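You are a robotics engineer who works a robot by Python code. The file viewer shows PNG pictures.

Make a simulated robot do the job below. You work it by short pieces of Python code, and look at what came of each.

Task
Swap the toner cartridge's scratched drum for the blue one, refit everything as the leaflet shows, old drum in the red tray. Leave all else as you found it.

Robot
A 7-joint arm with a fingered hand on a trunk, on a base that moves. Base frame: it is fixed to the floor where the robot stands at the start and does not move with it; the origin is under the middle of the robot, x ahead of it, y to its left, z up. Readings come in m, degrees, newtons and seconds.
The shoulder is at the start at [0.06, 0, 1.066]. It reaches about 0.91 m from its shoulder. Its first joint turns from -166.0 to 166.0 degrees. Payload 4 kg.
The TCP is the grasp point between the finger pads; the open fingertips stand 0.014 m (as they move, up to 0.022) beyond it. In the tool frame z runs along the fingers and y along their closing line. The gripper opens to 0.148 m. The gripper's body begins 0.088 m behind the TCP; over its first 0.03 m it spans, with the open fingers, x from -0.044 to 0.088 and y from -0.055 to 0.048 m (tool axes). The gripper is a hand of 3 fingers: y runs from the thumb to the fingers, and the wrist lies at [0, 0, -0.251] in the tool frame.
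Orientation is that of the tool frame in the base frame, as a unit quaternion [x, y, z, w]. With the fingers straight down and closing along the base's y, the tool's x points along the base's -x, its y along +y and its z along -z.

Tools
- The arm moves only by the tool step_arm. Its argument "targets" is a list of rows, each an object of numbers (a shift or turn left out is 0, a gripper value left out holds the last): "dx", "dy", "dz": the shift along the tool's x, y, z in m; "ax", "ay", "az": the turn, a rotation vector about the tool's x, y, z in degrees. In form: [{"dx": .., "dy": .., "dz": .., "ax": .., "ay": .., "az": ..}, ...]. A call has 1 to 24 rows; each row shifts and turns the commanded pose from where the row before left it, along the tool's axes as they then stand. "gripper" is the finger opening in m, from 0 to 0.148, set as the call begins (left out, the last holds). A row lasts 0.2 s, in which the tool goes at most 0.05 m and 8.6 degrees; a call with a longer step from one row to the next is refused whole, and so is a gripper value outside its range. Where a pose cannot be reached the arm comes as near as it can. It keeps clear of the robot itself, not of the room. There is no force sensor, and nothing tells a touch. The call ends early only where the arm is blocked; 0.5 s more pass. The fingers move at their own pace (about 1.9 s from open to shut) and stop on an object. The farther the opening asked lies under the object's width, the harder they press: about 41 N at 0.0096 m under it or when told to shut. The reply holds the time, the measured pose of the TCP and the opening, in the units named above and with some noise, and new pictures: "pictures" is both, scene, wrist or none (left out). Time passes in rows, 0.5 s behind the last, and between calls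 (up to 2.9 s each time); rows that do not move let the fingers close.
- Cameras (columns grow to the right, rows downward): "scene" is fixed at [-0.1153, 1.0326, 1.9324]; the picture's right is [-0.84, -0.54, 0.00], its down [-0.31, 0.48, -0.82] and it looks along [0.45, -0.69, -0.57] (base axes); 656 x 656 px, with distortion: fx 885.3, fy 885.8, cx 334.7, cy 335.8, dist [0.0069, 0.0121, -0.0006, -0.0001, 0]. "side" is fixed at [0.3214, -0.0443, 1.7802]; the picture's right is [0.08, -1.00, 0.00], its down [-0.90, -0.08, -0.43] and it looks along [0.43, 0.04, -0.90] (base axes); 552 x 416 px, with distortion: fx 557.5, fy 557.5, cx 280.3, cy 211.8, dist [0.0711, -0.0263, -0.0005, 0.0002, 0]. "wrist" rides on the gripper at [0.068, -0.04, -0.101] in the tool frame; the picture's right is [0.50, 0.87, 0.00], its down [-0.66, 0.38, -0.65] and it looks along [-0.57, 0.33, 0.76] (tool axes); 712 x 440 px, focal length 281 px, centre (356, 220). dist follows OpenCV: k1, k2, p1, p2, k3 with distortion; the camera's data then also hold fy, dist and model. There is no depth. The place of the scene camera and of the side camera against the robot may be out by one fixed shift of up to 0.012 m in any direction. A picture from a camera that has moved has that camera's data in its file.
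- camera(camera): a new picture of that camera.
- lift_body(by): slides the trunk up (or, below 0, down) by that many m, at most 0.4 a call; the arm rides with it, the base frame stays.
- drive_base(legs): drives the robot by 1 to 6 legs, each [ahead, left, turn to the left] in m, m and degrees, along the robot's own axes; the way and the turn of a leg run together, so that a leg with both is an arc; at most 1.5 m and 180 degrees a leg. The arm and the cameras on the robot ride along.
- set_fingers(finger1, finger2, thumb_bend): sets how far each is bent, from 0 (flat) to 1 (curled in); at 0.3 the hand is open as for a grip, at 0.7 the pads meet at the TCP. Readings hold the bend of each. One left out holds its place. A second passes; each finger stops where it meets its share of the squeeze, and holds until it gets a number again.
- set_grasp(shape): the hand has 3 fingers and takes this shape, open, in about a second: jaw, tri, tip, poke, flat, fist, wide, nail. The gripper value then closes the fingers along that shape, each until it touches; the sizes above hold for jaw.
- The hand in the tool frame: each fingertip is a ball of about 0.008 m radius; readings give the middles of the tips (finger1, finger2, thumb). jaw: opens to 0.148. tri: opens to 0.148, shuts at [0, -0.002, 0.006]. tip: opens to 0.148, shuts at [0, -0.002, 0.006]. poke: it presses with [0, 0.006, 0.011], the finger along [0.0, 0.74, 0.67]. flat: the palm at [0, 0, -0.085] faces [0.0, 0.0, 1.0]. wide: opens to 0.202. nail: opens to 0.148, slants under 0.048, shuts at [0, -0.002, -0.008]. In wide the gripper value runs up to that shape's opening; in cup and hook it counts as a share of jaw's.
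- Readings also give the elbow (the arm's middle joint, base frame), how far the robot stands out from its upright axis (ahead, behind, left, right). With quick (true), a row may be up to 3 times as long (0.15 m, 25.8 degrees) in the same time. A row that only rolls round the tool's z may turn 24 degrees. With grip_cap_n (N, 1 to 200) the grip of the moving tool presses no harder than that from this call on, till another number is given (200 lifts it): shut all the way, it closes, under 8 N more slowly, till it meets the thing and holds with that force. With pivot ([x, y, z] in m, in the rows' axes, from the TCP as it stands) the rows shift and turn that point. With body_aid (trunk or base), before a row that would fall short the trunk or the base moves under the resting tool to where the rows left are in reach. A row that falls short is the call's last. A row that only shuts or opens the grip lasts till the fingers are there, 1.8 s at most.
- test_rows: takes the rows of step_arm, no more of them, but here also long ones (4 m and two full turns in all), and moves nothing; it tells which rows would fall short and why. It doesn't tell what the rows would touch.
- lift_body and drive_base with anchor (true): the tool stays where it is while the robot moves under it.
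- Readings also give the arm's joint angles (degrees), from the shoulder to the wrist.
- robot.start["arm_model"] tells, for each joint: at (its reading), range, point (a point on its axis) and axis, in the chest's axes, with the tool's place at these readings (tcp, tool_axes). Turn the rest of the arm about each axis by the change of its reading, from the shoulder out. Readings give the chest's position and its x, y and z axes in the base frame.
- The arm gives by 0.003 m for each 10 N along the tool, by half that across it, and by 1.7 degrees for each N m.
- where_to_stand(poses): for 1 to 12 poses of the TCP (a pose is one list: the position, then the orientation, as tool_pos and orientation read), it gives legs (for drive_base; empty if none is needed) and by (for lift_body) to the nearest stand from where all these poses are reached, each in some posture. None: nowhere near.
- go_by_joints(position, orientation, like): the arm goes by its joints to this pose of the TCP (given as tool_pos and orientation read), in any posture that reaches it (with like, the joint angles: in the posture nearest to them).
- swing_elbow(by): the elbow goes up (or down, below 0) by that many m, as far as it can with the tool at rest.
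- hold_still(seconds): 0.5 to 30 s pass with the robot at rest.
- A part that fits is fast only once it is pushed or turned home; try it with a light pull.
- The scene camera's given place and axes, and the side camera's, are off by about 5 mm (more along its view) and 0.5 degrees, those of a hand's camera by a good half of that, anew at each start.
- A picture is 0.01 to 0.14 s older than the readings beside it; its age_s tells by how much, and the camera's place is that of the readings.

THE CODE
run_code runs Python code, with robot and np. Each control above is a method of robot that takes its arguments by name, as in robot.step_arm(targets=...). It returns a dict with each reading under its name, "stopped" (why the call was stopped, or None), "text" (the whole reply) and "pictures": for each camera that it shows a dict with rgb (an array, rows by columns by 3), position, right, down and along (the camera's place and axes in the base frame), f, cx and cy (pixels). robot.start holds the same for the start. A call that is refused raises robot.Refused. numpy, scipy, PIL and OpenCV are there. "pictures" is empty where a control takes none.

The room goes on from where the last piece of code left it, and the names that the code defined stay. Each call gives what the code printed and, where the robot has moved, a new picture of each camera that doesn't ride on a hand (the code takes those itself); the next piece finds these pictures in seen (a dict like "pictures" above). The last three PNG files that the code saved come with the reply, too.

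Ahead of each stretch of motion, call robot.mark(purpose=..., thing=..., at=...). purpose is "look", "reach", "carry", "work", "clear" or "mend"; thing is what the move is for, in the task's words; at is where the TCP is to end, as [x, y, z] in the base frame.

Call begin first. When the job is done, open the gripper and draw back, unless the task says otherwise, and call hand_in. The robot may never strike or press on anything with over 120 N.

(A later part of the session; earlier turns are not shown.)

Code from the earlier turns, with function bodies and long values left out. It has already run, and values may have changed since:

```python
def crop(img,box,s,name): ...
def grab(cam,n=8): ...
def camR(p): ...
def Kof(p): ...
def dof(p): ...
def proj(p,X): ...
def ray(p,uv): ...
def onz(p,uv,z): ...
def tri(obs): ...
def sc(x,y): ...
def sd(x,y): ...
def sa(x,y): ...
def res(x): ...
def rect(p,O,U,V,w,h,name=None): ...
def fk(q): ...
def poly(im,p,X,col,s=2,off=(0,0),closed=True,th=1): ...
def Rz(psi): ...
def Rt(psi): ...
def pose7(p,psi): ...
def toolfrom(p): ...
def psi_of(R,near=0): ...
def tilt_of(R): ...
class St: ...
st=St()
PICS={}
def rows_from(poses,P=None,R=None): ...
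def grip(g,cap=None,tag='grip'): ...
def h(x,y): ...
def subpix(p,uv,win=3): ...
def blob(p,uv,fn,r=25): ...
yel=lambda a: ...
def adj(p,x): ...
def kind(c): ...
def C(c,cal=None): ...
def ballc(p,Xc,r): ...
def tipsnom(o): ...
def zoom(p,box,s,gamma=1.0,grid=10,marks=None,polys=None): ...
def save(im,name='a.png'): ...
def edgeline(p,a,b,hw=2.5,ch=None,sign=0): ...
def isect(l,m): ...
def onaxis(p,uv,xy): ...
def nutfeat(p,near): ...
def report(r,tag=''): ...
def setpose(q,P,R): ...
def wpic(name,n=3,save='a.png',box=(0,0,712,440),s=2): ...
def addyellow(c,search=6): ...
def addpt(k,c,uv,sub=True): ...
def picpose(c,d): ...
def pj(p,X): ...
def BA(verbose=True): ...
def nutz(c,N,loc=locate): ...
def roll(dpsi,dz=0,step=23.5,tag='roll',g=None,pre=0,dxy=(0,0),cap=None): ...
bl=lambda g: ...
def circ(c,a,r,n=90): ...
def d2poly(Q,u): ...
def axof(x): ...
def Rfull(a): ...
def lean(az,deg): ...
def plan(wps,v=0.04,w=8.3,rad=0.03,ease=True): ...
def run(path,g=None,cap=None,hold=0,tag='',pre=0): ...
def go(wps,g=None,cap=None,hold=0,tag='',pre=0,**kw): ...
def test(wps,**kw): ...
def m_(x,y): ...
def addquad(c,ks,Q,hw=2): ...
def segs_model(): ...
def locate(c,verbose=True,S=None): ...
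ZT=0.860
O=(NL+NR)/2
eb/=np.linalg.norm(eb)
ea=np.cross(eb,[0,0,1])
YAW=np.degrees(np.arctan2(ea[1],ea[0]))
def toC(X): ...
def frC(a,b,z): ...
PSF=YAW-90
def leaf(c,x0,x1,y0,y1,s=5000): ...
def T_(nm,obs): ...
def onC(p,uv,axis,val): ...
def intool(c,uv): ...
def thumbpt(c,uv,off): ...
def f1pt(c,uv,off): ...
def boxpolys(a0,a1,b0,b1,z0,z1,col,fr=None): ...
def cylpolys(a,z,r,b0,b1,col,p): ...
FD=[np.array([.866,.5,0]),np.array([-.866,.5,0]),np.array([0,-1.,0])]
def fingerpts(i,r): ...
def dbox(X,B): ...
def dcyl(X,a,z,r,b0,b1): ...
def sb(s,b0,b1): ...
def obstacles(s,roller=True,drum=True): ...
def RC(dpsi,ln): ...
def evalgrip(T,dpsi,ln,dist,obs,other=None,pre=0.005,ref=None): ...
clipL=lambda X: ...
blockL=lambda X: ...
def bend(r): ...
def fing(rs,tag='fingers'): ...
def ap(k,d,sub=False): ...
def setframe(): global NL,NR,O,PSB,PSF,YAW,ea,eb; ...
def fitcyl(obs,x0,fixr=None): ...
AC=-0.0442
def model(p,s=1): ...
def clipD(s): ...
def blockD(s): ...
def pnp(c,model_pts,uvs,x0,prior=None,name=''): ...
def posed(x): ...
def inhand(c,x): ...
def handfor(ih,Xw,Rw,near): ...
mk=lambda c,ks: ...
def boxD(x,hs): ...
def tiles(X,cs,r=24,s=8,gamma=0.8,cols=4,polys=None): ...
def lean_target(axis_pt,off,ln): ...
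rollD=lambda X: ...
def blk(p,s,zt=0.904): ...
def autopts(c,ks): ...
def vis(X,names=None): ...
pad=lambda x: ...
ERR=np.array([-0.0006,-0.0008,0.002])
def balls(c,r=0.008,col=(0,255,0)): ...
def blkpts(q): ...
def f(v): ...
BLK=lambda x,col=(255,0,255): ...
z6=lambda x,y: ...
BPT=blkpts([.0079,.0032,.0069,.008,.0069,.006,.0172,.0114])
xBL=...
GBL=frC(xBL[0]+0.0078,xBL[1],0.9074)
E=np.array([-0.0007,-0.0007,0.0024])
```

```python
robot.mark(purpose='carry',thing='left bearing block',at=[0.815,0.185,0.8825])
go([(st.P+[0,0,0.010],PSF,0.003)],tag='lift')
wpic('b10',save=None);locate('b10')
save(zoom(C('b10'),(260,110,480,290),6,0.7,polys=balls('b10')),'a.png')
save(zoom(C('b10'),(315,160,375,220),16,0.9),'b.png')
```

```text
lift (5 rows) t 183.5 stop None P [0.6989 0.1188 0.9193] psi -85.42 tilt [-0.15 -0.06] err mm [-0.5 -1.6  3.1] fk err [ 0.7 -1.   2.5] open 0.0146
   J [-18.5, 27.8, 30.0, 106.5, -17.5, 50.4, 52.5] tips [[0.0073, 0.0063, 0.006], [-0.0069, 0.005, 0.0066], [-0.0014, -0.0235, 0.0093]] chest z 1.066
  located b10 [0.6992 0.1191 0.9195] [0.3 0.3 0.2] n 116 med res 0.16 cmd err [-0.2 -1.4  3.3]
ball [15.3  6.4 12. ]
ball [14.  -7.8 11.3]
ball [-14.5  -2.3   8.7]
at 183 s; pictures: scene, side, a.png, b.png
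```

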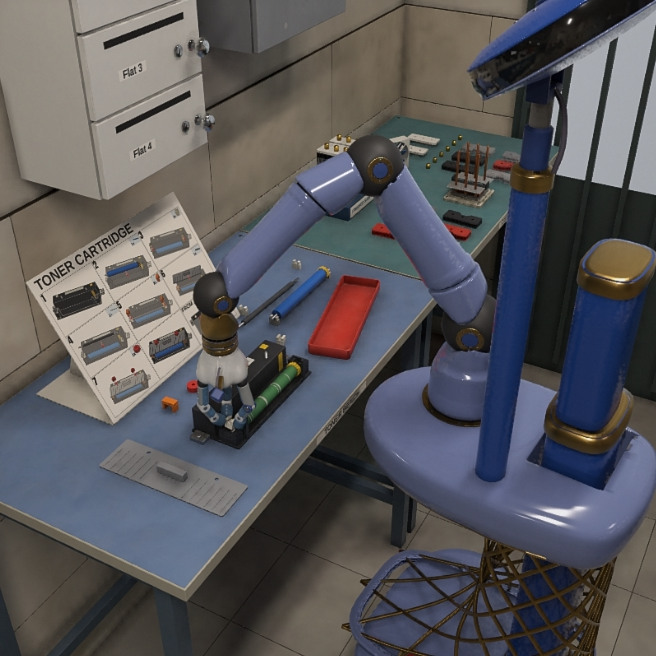

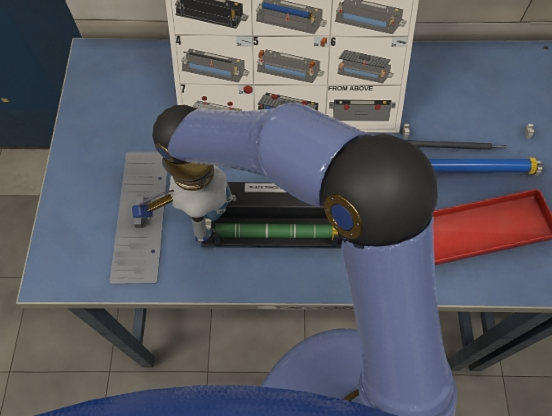

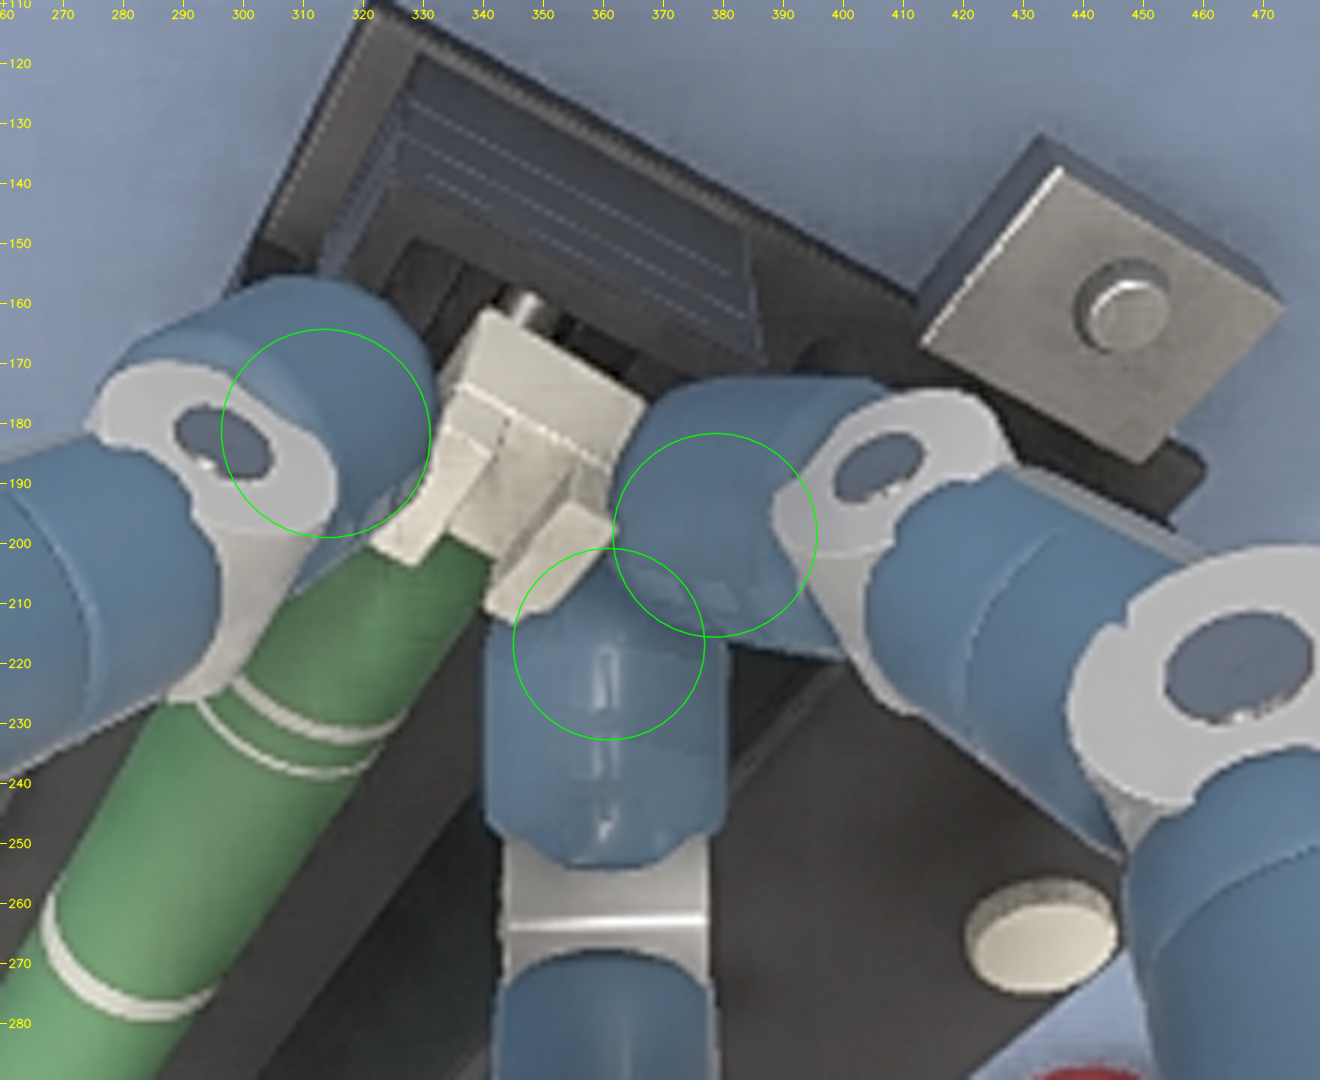

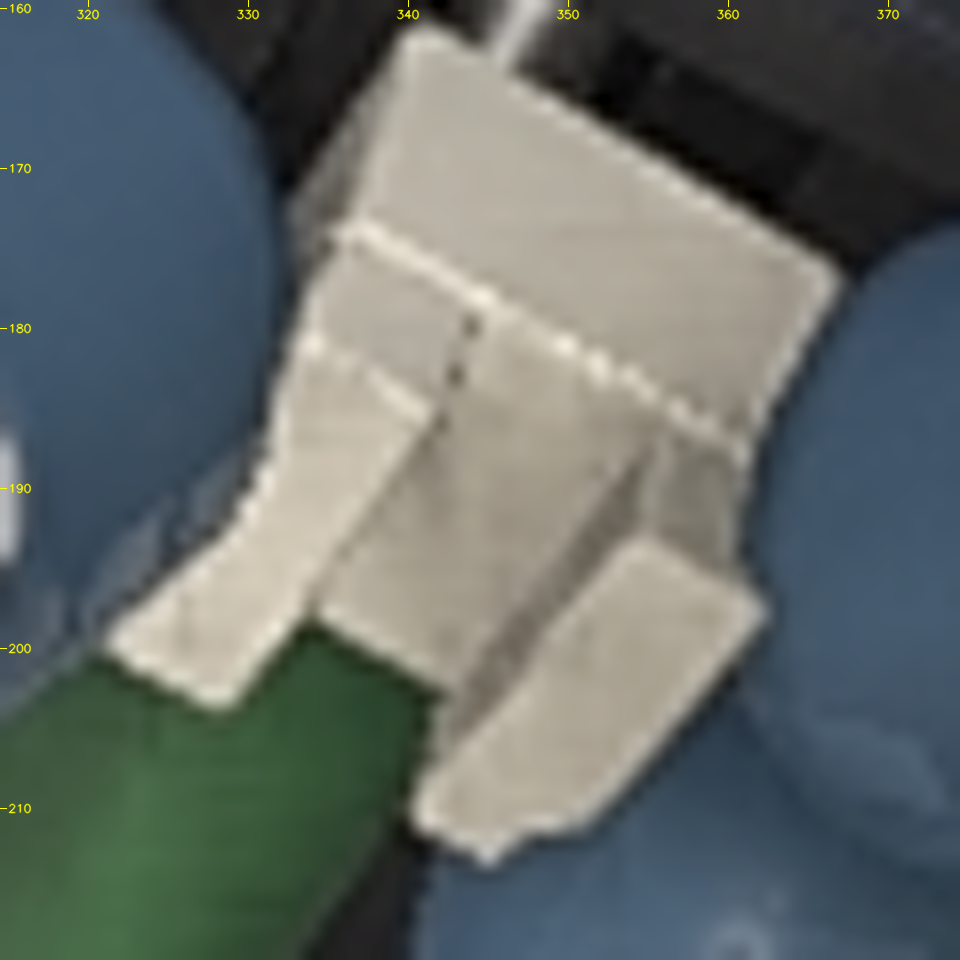

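```python
xb10=pnp('b10',[BPT[k] for k in ('fo','fo2','bo','fi2','bi','bi2','mfi','lfi','lbi','nfo')],[(321,199.7),(328.3,204.2),(340,210.7),(341.8,185),(354.3,192.8),(362.7,197.8),(336.3,173.5),(340.2,160.8),(367.3,176.8),(333.9,197.8)],np.r_[AC,0.118,0.914,0,0,0],prior=np.array([.003,.003,.0015,.3,.3,.3]),name='blk')
ihl=inhand('b10',xb10);print(ihl[0]*1000)
PBL,psiL,tlL=handfor(ihl,np.array([0.80,0.175,ZT+0.0172]),Rz(YAW),PSF);print(PBL,psiL,tlL)
save(zoom(C('b10'),(315,155,375,220),14,0.9,polys=BLK(xb10)),'b.png')
```

```text
blk b10 pos [-44.  115.3 912.9] rot [ 6.2 -7.3  0. ] +- [0.2 0.5 0.8] [0.8 0.7 0.6] res 1.9
[-1.8066 -8.8203  6.6067]
[0.8094 0.1782 0.8824] -85.4653147591735 [-6.571   6.9558]
at 183 s; pictures: b.png
```

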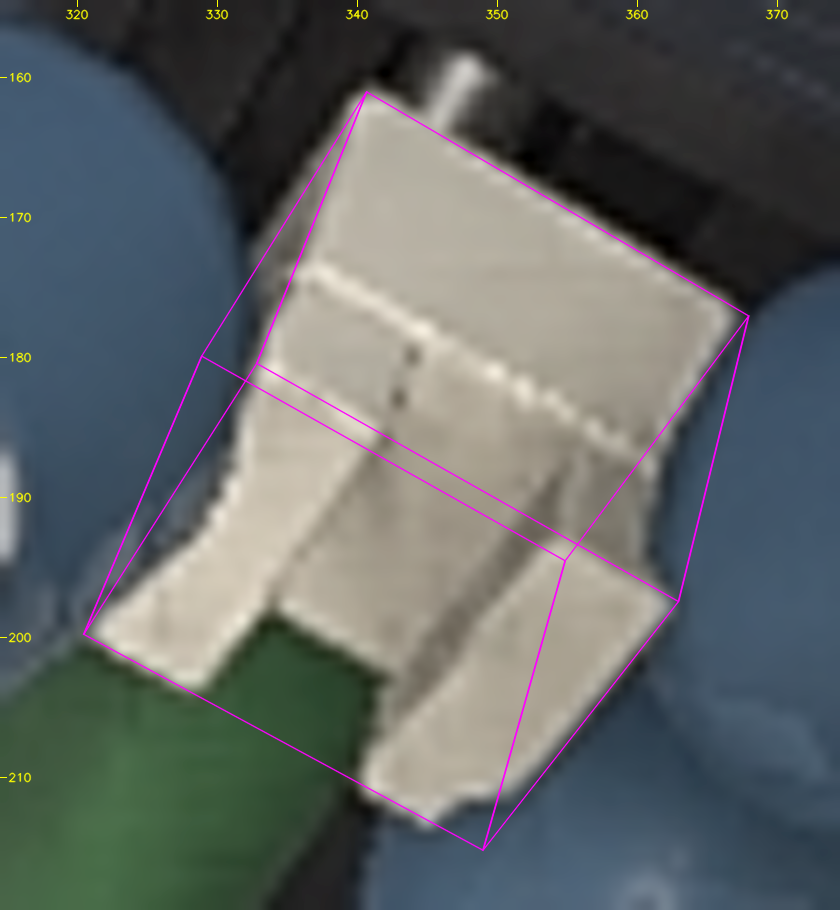

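```python
robot.mark(purpose='carry',thing='left bearing block',at=PBL.tolist())
P0=st.P.copy()
go([(P0+[0,0,0.010],PSF,0.012),(frC(AC+0.010,0.168,0.926),PSF,0.025,tlL*0.4),(PBL+[0,0,0.022],PSF,0.03,tlL),(PBL+[0,0,0.0]-ERR,PSF,0.008,tlL)],rad=0.02,tag='block to bench')
wpic('b11',save=None)
save(zoom(C('b11'),(300,145,390,235),10,0.9),'b.png')
```

```text
block to bench (10 rows) t 185.8 stop None P [0.8104 0.178  0.8822] psi -85.06 tilt [-6.79 -6.53] err mm [ 0.4 -1.   1.9] fk err [ 0.2 -0.6  0.8] open 0.007
   J [-27.7, 56.8, 24.4, 60.1, -20.7, 76.7, 45.8] tips [[0.0069, 0.0022, 0.0064], [-0.0077, 0.0027, 0.0049], [0.0002, -0.0165, 0.0057]] chest z 1.066
at 186 s; pictures: scene, side, b.png
```

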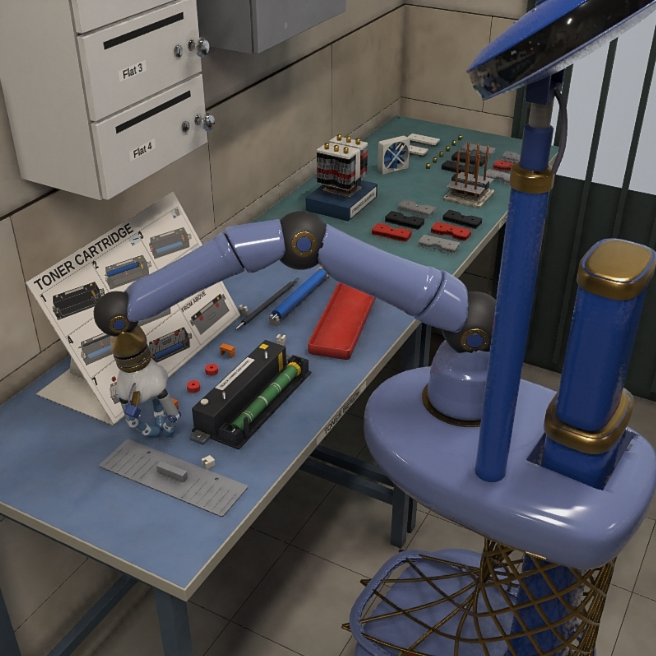

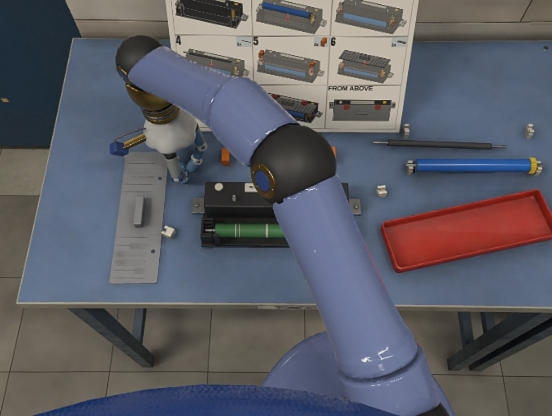

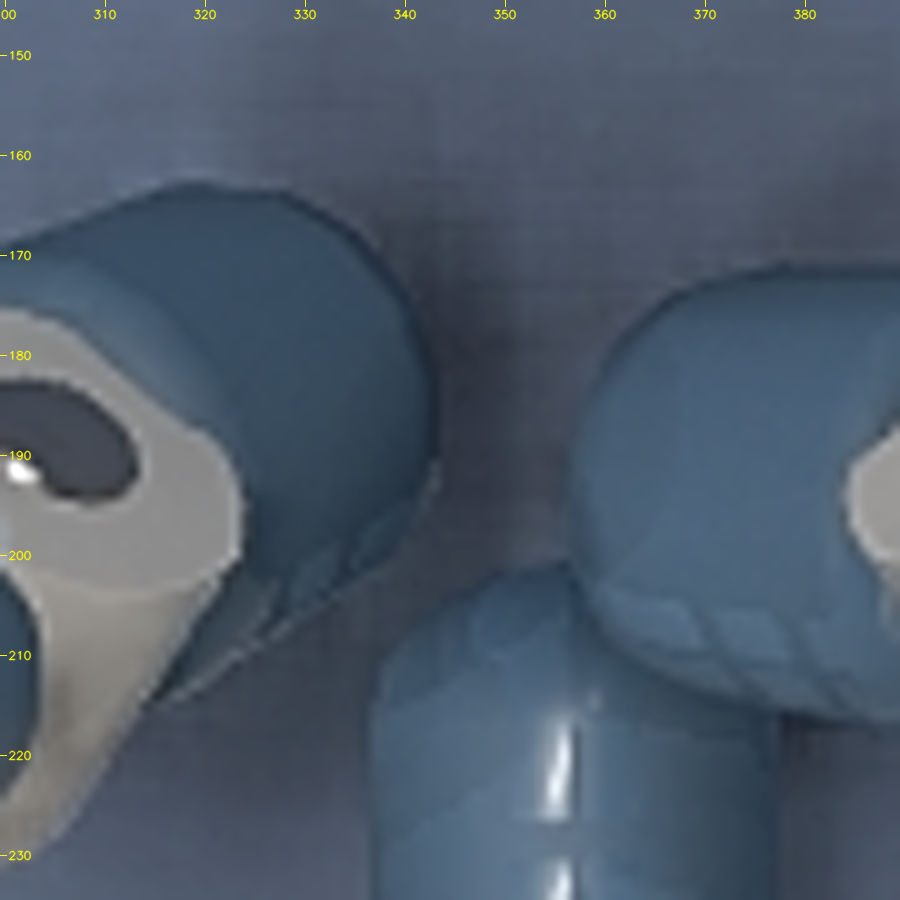

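```python
PICS['S9']=grab('scene',12);PICS['D9']=grab('side',12)
a=zoom(C('S9'),(193,446,223,476),24,1.0);b=zoom(C('D9'),(154,217,184,247),24,1.0)
save(np.hstack([a,b]),'a.png')
a=zoom(C('S9'),(267,325,297,355),24,1.0);b=zoom(C('D9'),(367,175,397,205),24,1.0)
save(np.hstack([a,b]),'b.png')
crop(PICS['b11']['rgb'],(0,0,712,440),2,'c.png')
```

```text
at 186 s; pictures: a.png, b.png, c.png
```

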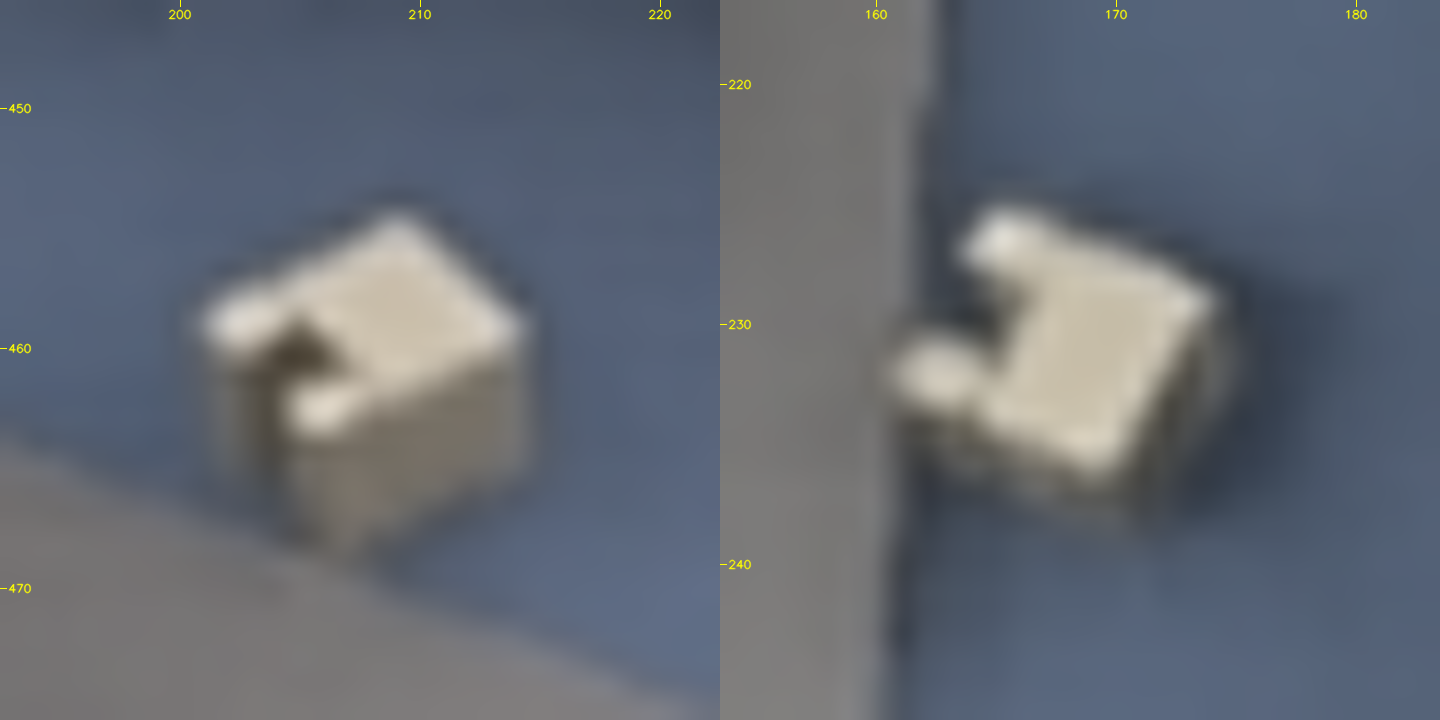

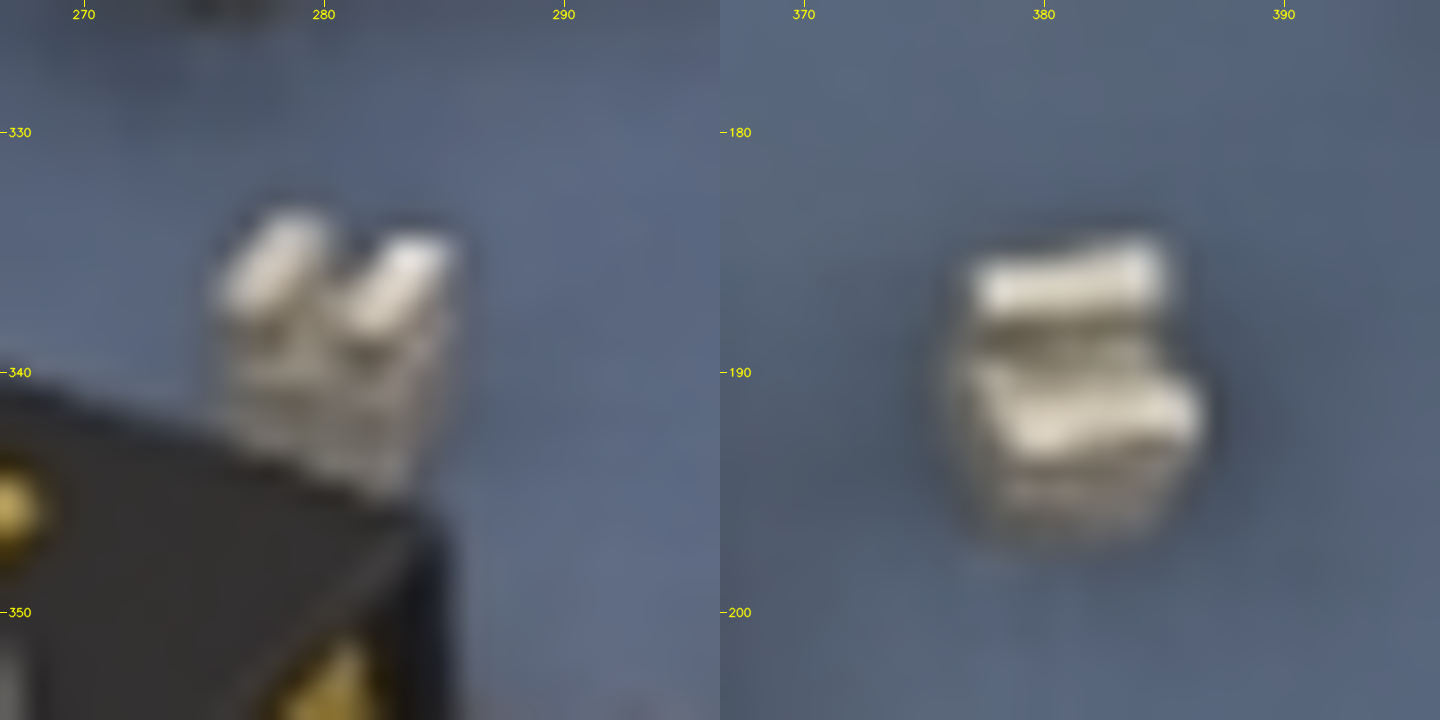

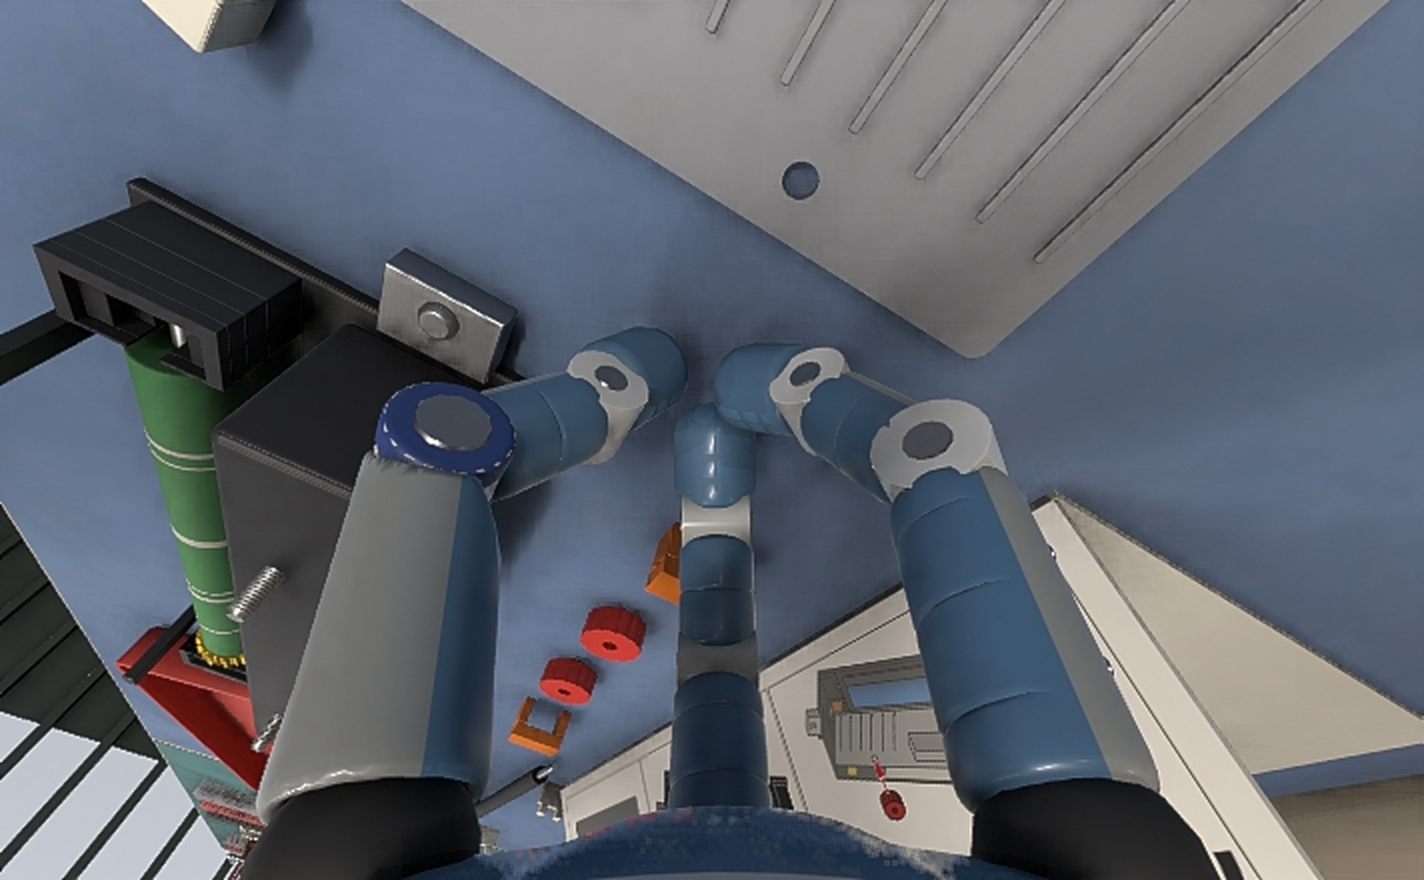

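```python
locate('b11')
cs=[]
for nm,s_,d_ in (('baseB',(209.2,454.3),(174.4,228.9)),('baseF',(214.6,459.2),(169.7,236.4)),('prB',(200.6,458.9),(164.8,224.8)),('prF',(205.4,463.8),(160.4,232.8))):
    X,e=tri([(C('S9'),s_),(C('D9'),d_)]);cs.append(X);print(nm,X,e,onz(C('S9'),s_,0.874),onz(C('D9'),d_,0.874))
cs=np.array(cs);u=cs[2:].mean(0)-cs[:2].mean(0);print(cs.mean(0),np.degrees(np.arctan2(u[1],u[0])))
print('b11 corner',onz(C('b11'),h(202,52),0.874),onz(C('b11'),h(258,42),0.860))
# cover edge
print('cover edge',onz(C('b11'),h(400,0),0.863),onz(C('b11'),h(968,356),0.863))
save(zoom(C('b11'),(10,75,130,205),9,0.5),'a.png')
```

```text
located b11 [0.8121 0.1778 0.8828] [ 1.7 -0.2  0.5] n 3 med res 0.21 cmd err [ 2.1 -1.2  2.4]
baseB [0.6914 0.1793 0.872 ] [array([0.3, 0.2]), array([-0.1, -0.3])] [0.6906 0.1808 0.874 ] [0.69   0.1786 0.874 ]
baseF [0.6756 0.1845 0.8728] [array([-0., -0.]), array([0., 0.])] [0.6746 0.1855 0.874 ] [0.6752 0.1843 0.874 ]
prB [0.6968 0.1969 0.8724] [array([-0.1, -0. ]), array([0. , 0.1])] [0.6955 0.1982 0.874 ] [0.6963 0.1965 0.874 ]
prF [0.6814 0.202  0.8724] [array([0.1, 0.1]), array([-0. , -0.1])] [0.6805 0.2032 0.874 ] [0.6806 0.2015 0.874 ]
[0.6863 0.1907 0.8724] 72.23926208317157
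b11 corner [0.6931 0.1797 0.874 ] [0.6927 0.1792 0.86  ]
cover edge [0.7183 0.2054 0.863 ] [0.8507 0.2186 0.863 ]
at 186 s; pictures: a.png
```

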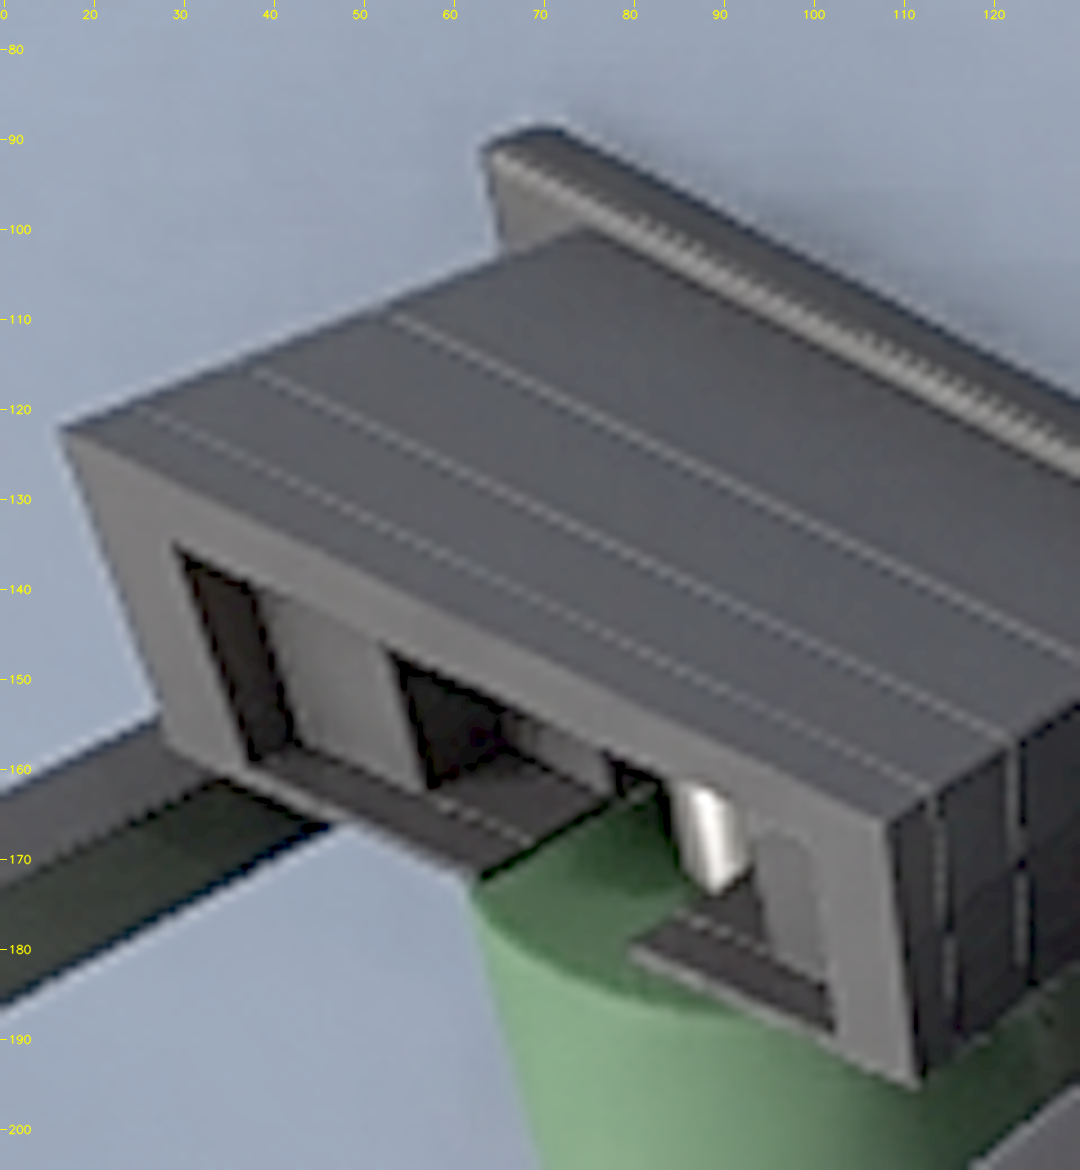

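```python
print([ (j['range']) for j in robot.start['arm_model']['joints']] if 'joints' in robot.start['arm_model'] else robot.start['arm_model'])
AZ=72.0;U=np.array([np.cos(np.radians(AZ)),np.sin(np.radians(AZ)),0])
BASE=np.array([0.6845,0.182,0.86])
def handat(pinch,psi,tl,off):
    R=Rfull(np.r_[0,0,0,psi,tl]);return pinch-R@off
OFF=-FD[0]*0.0084+np.array([0,0,0.0065])   # pinch point in the tool frame
PIN=BASE+U*0.012+[0,0,0.0105]
TL0=lean(AZ,7);G0=handat(PIN,AZ-150,TL0,OFF);print(G0)
TL1=lean(180,58);PIN1=np.array([0.652,0.17,0.86+0.012*np.sin(np.radians(65))+0.0105*np.cos(np.radians(65))]);G1=handat(PIN1,-150,TL1,OFF);print(G1)
test([(G0+[0,0,0.035],AZ-150,0.04,TL0),(G0,AZ-150,0.04,TL0),(G0+[0,0,0.03],AZ-150,0.04,TL0),(G1+[0,0,0.03],-150,0.04,TL1),(G1,-150,0.04,TL1)])
```

```text
{'at': [29.8, -10.6, -13.81, 116.14, -2.65, 74.18, -132.67], 'range': [[-164.0, 164.0], [-84.0, 118.0], [-147.0, 147.0], [2.0, 147.0], [-164.0, 164.0], [-115.0, 115.0], [-172.0, 172.0]], 'point': [[0.06, 0.0, -0.1617], [0.06, 0.0, 0.0002], [0.0439, 0.0092, 0.0995], [0.0322, 0.0058, 0.3376], [0.1116, -0.0696, 0.3444], [0.2672, -0.213, 0.2845], [0.2671, -0.2131, 0.2145]], 'axis': [[0.0, 0.0, -1.0], [0.497, 0.8677, 0.0], [-0.1595, 0.0914, 0.983], [0.6863, 0.726, 0.0439], [0.7073, -0.6521, -0.2728], [0.6777, 0.7353, -0.0006], [-0.0006, -0.0003, -1.0]], 'slides': [False, False, False, False, False, False, False], 'tcp': [0.267, -0.2131, 0.0338], 'tool_axes': [[-1.0, 0.0, 0.0006], [0.0, 1.0, -0.0003], [-0.0006, -0.0003, -1.0]]}
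[0.691  0.2021 0.8759]
[0.6509 0.17   0.8859]
would fall short: row 15, 16, 17 (row 15: the arm would meet the robot's body; short by 0.005 m and 8.0 degrees; another posture of the arm reaches the last pose; with body_aid the robot looks for a place from which the rows are in reach)
fingertips at the last pose, as now bent (base frame): [[0.66, 0.17, 0.891], [0.652, 0.163, 0.881], [0.651, 0.184, 0.878]]
at 186 s; pictures: scene, side
```

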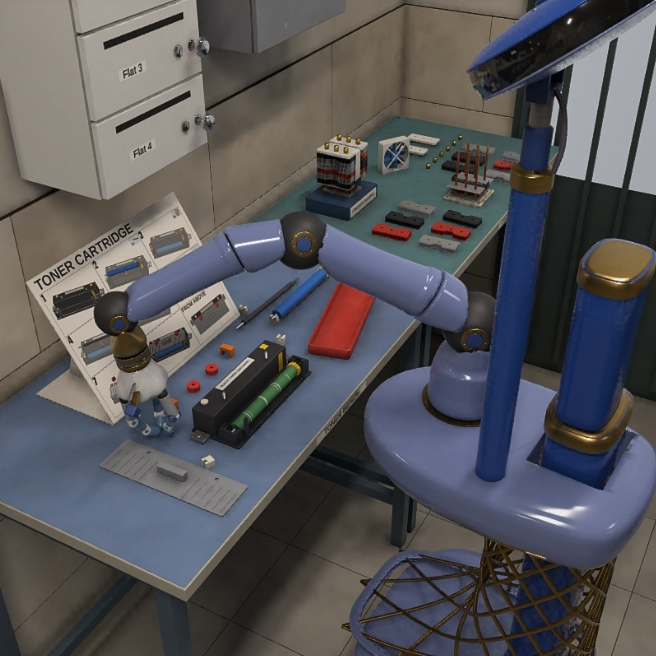

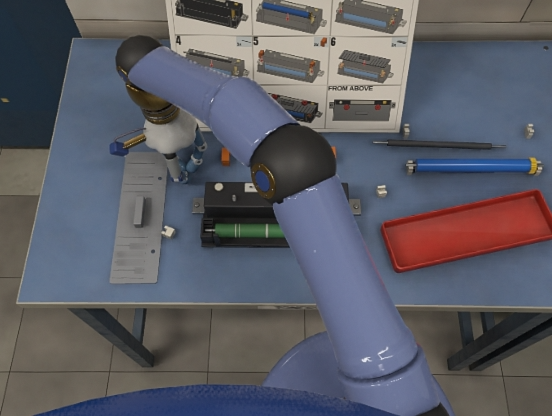

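```python
hp=0.86+0.012*np.sin(np.radians(65))+0.0105*np.cos(np.radians(65))
for xy,az in (((0.648,0.158),165),((0.648,0.158),150),((0.70,0.17),170),((0.80,0.18),168)):
    TL1=lean(az,58);ps=az-330;G1=handat(np.r_[xy,hp],ps,TL1,OFF);print(xy,az,G1)
    test([(G0+[0,0,0.035],AZ-150,0.04,TL0),(G0,AZ-150,0.04,TL0),(G0+[0,0,0.03],AZ-150,0.04,TL0),(G1+[0,0,0.03],ps,0.04,TL1),(G1,ps,0.04,TL1)])
```

```text
(0.648, 0.158) 165 [0.647  0.1583 0.8859]
would fall short: row 17, 18, 19 (row 17: the arm would meet the robot's body; short by 0.004 m and 7.0 degrees; another posture of the arm reaches the last pose; with body_aid the robot looks for a place from which the rows are in reach)
fingertips at the last pose, as now bent (base frame): [[0.655, 0.156, 0.891], [0.647, 0.151, 0.881], [0.651, 0.171, 0.877]]
(0.648, 0.158) 150 [0.6471 0.1585 0.8859]
would fall short: row 19, 20 (row 19: the arm would meet the robot's body; short by 0.009 m and 8.0 degrees; another posture of the arm reaches the last pose; with body_aid the robot looks for a place from which the rows are in reach)
fingertips at the last pose, as now bent (base frame): [[0.655, 0.154, 0.891], [0.645, 0.151, 0.881], [0.654, 0.17, 0.877]]
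(0.7, 0.17) 170 [0.699  0.1702 0.8859]
would fall short: row 17, 18 (row 17: the arm would meet the robot's body; short by 0.006 m and 8.0 degrees; another posture of the arm reaches the last pose; with body_aid the robot looks for a place from which the rows are in reach)
fingertips at the last pose, as now bent (base frame): [[0.708, 0.169, 0.891], [0.699, 0.163, 0.881], [0.702, 0.184, 0.877]]
(0.8, 0.18) 168 [0.799  0.1802 0.8859]
every row is in reach
fingertips at the last pose, as now bent (base frame): [[0.808, 0.179, 0.891], [0.799, 0.173, 0.881], [0.802, 0.194, 0.877]]
at 186 s; pictures: scene, side
```

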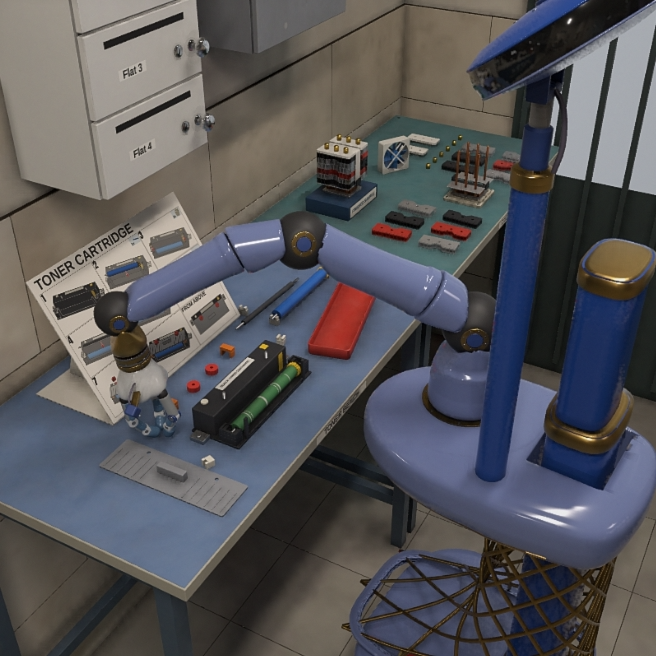

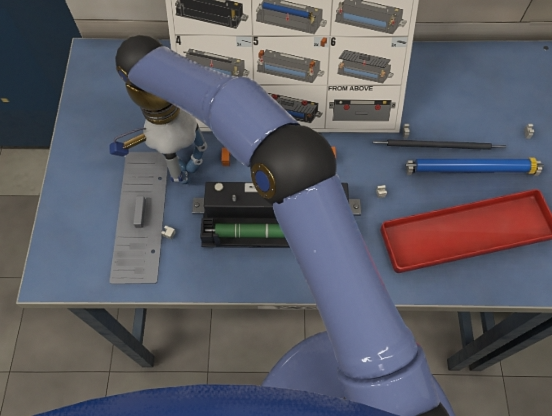

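```python
def handspheres(rs):
    P_=[];R_=[]
    for i,r in enumerate(rs):
        if r is None: continue
        p,rad=fingerpts(i,r);P_+=list(p);R_+=list(rad);kn=FD[i]*0.042+[0,0,-0.100]
        for s in np.linspace(0.15,1,6): P_.append(p[-1]+(kn-p[-1])*s);R_.append(0.012)
    for z in (-0.098,-0.115,-0.135):
        for t in np.arange(0,360,20): P_.append([0.039*np.cos(np.radians(t)),0.039*np.sin(np.radians(t)),z]);R_.append(0.01)
    for z in (-0.17,-0.21,-0.251): P_.append([0,0,z]);R_.append(0.045)
    P_.append([0.07,-0.041,-0.103]);R_.append(0.022)
    return np.array(P_,float),np.array(R_)
def toCs(X): d=X-O;return np.c_[d@ea,d@eb,d[:,2]]
hc=toC([0.719,0.2493,0])
WORLD={'bench':lambda X:X[:,2]-0.86,'hop':lambda X:dbox(X,(-0.0134,0.035,-0.124,0.124,0.86,0.9115)),'wallL':lambda X:dbox(X,(-0.0616,-0.0265,0.110,0.130,0.86,0.890)),'wallR':lambda X:dbox(X,(-0.0616,-0.0265,-0.130,-0.110,0.86,0.890)),
'cover':lambda X:dbox(X,(hc[0]-0.13,hc[0]+0.13,hc[1]-0.040,hc[1]+0.04,0.86,0.8645)),'handle':lambda X:dbox(X,(hc[0]-0.028,hc[0]+0.028,hc[1]-0.008,hc[1]+0.008,0.86,0.881)),'lug':lambda X:dbox(X,(-0.012,0.016,0.124,0.148,0.86,0.872))}
def clear(P,psi,tl,rs,W=None):
    R=Rfull(np.r_[0,0,0,psi,tl]);S,rad=handspheres(rs);X=toCs(P+S@R.T)
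    return {k:round(float((f(X)-rad).min()*1000),1) for k,f in (W or WORLD).items()}
for xy,az,th in (((0.80,0.18),168,58),((0.815,0.178),168,58),((0.815,0.178),172,56),((0.825,0.178),175,56)):
    TL1=lean(az,th);ps=az-330;G1=handat(np.r_[xy,hp],ps,TL1,OFF);print(xy,az,th,clear(G1,ps,TL1,[None,0.017,0.017]),clear(G1,ps,TL1,[None,0.022,0.022]))
print(clear(G0,AZ-150,TL0,[None,0.017,0.017]),clear(G0,AZ-150,TL0,[None,0.023,0.023]))
```

```text
(0.8, 0.18) 168 58 {'bench': 5.8, 'hop': 8.0, 'wallL': 18.9, 'wallR': 244.8, 'cover': 7.9, 'handle': 5.0, 'lug': 2.3} {'bench': 3.9, 'hop': 5.8, 'wallL': 17.3, 'wallR': 242.4, 'cover': 5.0, 'handle': 2.6, 'lug': 0.4}
(0.815, 0.178) 168 58 {'bench': 5.8, 'hop': 4.8, 'wallL': 25.9, 'wallR': 244.3, 'cover': 8.4, 'handle': 12.7, 'lug': 6.9} {'bench': 3.9, 'hop': 2.7, 'wallL': 24.9, 'wallR': 241.8, 'cover': 6.2, 'handle': 11.0, 'lug': 5.0}
(0.815, 0.178) 172 56 {'bench': 6.0, 'hop': 0.7, 'wallL': 25.7, 'wallR': 240.8, 'cover': 9.6, 'handle': 15.3, 'lug': 9.7} {'bench': 4.2, 'hop': -1.6, 'wallL': 24.7, 'wallR': 238.2, 'cover': 7.2, 'handle': 13.4, 'lug': 7.9}
(0.825, 0.178) 175 56 {'bench': 6.0, 'hop': -1.9, 'wallL': 30.8, 'wallR': 239.4, 'cover': 10.0, 'handle': 20.7, 'lug': 16.0} {'bench': 4.2, 'hop': -4.3, 'wallL': 30.3, 'wallR': 237.0, 'cover': 7.7, 'handle': 18.8, 'lug': 14.4}
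{'bench': 2.0, 'hop': 32.1, 'wallL': 35.1, 'wallR': 267.7, 'cover': 1.5, 'handle': 36.9, 'lug': 20.8} {'bench': 2.4, 'hop': 29.5, 'wallL': 32.8, 'wallR': 265.2, 'cover': 2.4, 'handle': 40.5, 'lug': 17.1}
at 186 s; pictures: none, as the robot has not moved
```

```python
TL0=lean(AZ,8);G0=handat(PIN,AZ-150,TL0,OFF)
robot.mark(purpose='mend',thing='fallen left bearing block',at=G0.tolist())
go([(st.P+[-0.005,0,0.035],PSF,0.025,(-6,5)),(G0+[0,0,0.036]-ERR,AZ-150,0.035,TL0)],g=0.03,cap=8,tag='over fallen block')
r=robot.set_fingers(finger1=0.05,finger2=bend(0.022),thumb_bend=bend(0.022));report(r,'fingers')
wpic('f0');locate('f0')
print(st.M+np.array(st.last['fingertips'])@st.MR.T)
```

```text
over fallen block (6 rows) t 187.4 stop None P [0.691  0.202  0.9099] psi -77.71 tilt [-2.47 -7.83] err mm [-0.6 -0.9  0.1] fk err [ 0.  -0.7  0.4] open 0.0291
   J [-33.0, 41.7, 28.3, 84.8, -22.5, 67.1, 55.1] tips [[0.0207, 0.012, 0.0058], [-0.0201, 0.0126, 0.006], [0.0002, -0.0231, 0.0066]] chest z 1.0663
fingers t 188.7 stop None P [0.6912 0.2014 0.9119] psi -77.77 tilt [-2.58 -7.77] err mm [-0.5 -1.6  2.2] fk err [-0.2 -0.8  1.5] open 0.0439
   J [-32.9, 41.6, 28.4, 84.8, -22.4, 67.2, 55.0] tips [[0.0384, 0.0212, 0.0102], [-0.0201, 0.0126, 0.006], [0.0002, -0.0231, 0.0066]] chest z 1.0663
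  located f0 [0.6909 0.2012 0.912 ] [-0.3 -0.2  0.1] n 139 med res 0.13 cmd err [-0.8 -1.8  2.3]
[[0.7033 0.2415 0.8956]
 [0.7074 0.1836 0.9076]
 [0.6683 0.196  0.907 ]]
at 189 s; pictures: scene, side, a.png
```

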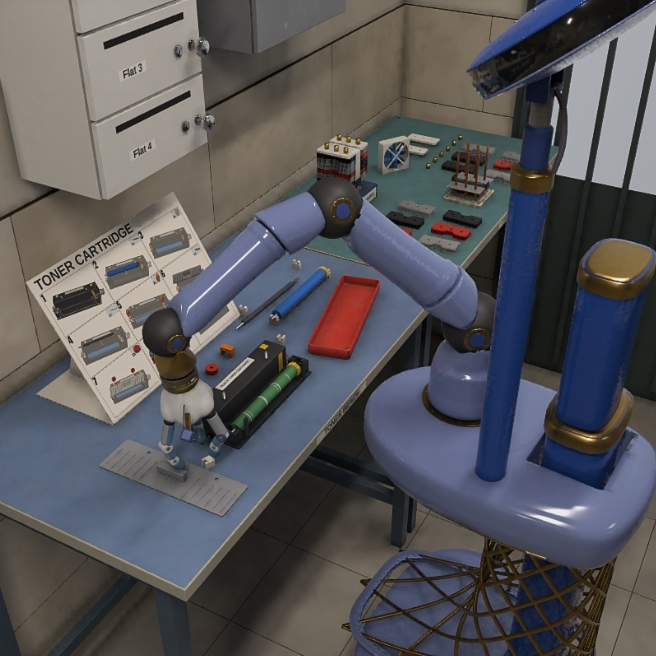

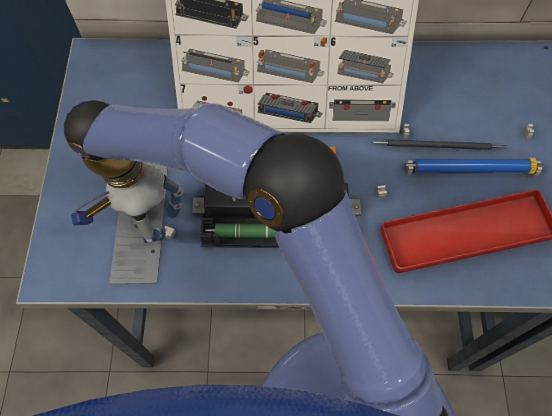

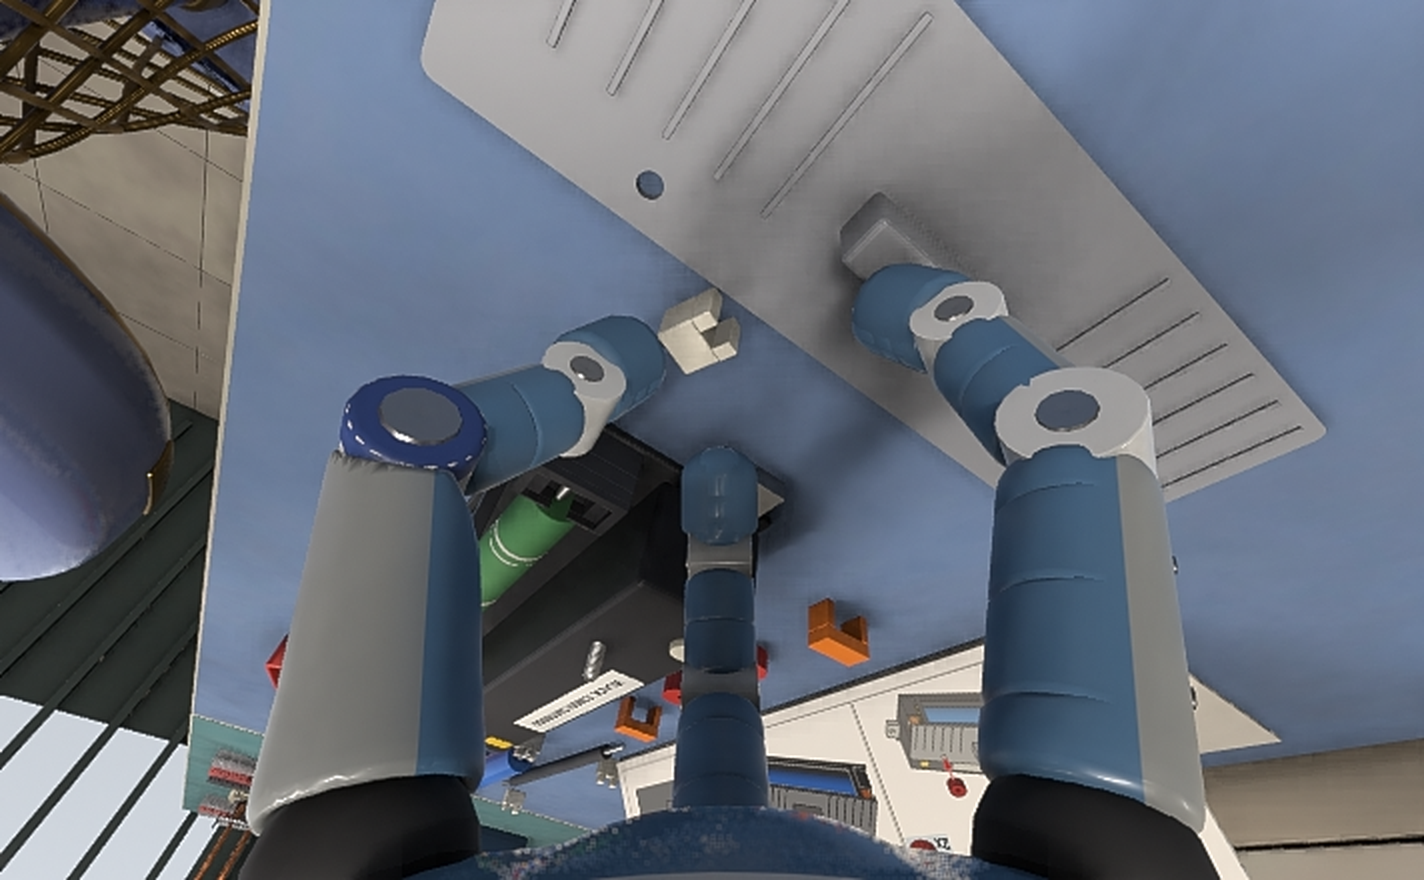

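```python
print(st.last['text'])
r=robot.camera(camera='wrist');print({k:r[k] for k in r if k in ('t','bend','fingertips','opening')})
save(zoom(C('f0'),(320,135,380,195),14,0.9),'b.png');crop(r['pictures']['wrist']['rgb'],(0,0,712,440),1.5,'a.png')
```

```text
t: 188.7
tool_pos: [0.6906, 0.202, 0.9117]
orientation: [0.628, 0.775, -0.067, 0.025]
opening: 0.0439
shape: fingers
bend: [0.5, 0.62, 0.62]
fingertips: [[0.0384, 0.0212, 0.0102], [-0.0201, 0.0126, 0.006], [0.0002, -0.0231, 0.0066]]
joint angles: [-32.9, 41.6, 28.4, 84.8, -22.4, 67.2, 55.0]
elbow: [0.5723, -0.0305, 1.2966]
trunk travel left (down, up): [-0.501, 0.089]
robot x, y, heading: [0.3121, -0.1835, 0.5]
stands out: [0.44, 0.345, 0.481, 0.318]
chest position: [0.3152, -0.1784, 1.0663]
chest axes: [[1.0, 0.0031, -0.0001], [-0.0031, 1.0, -0.0002], [0.0001, 0.0002, 1.0]]
{}
at 189 s; pictures: b.png, a.png
```

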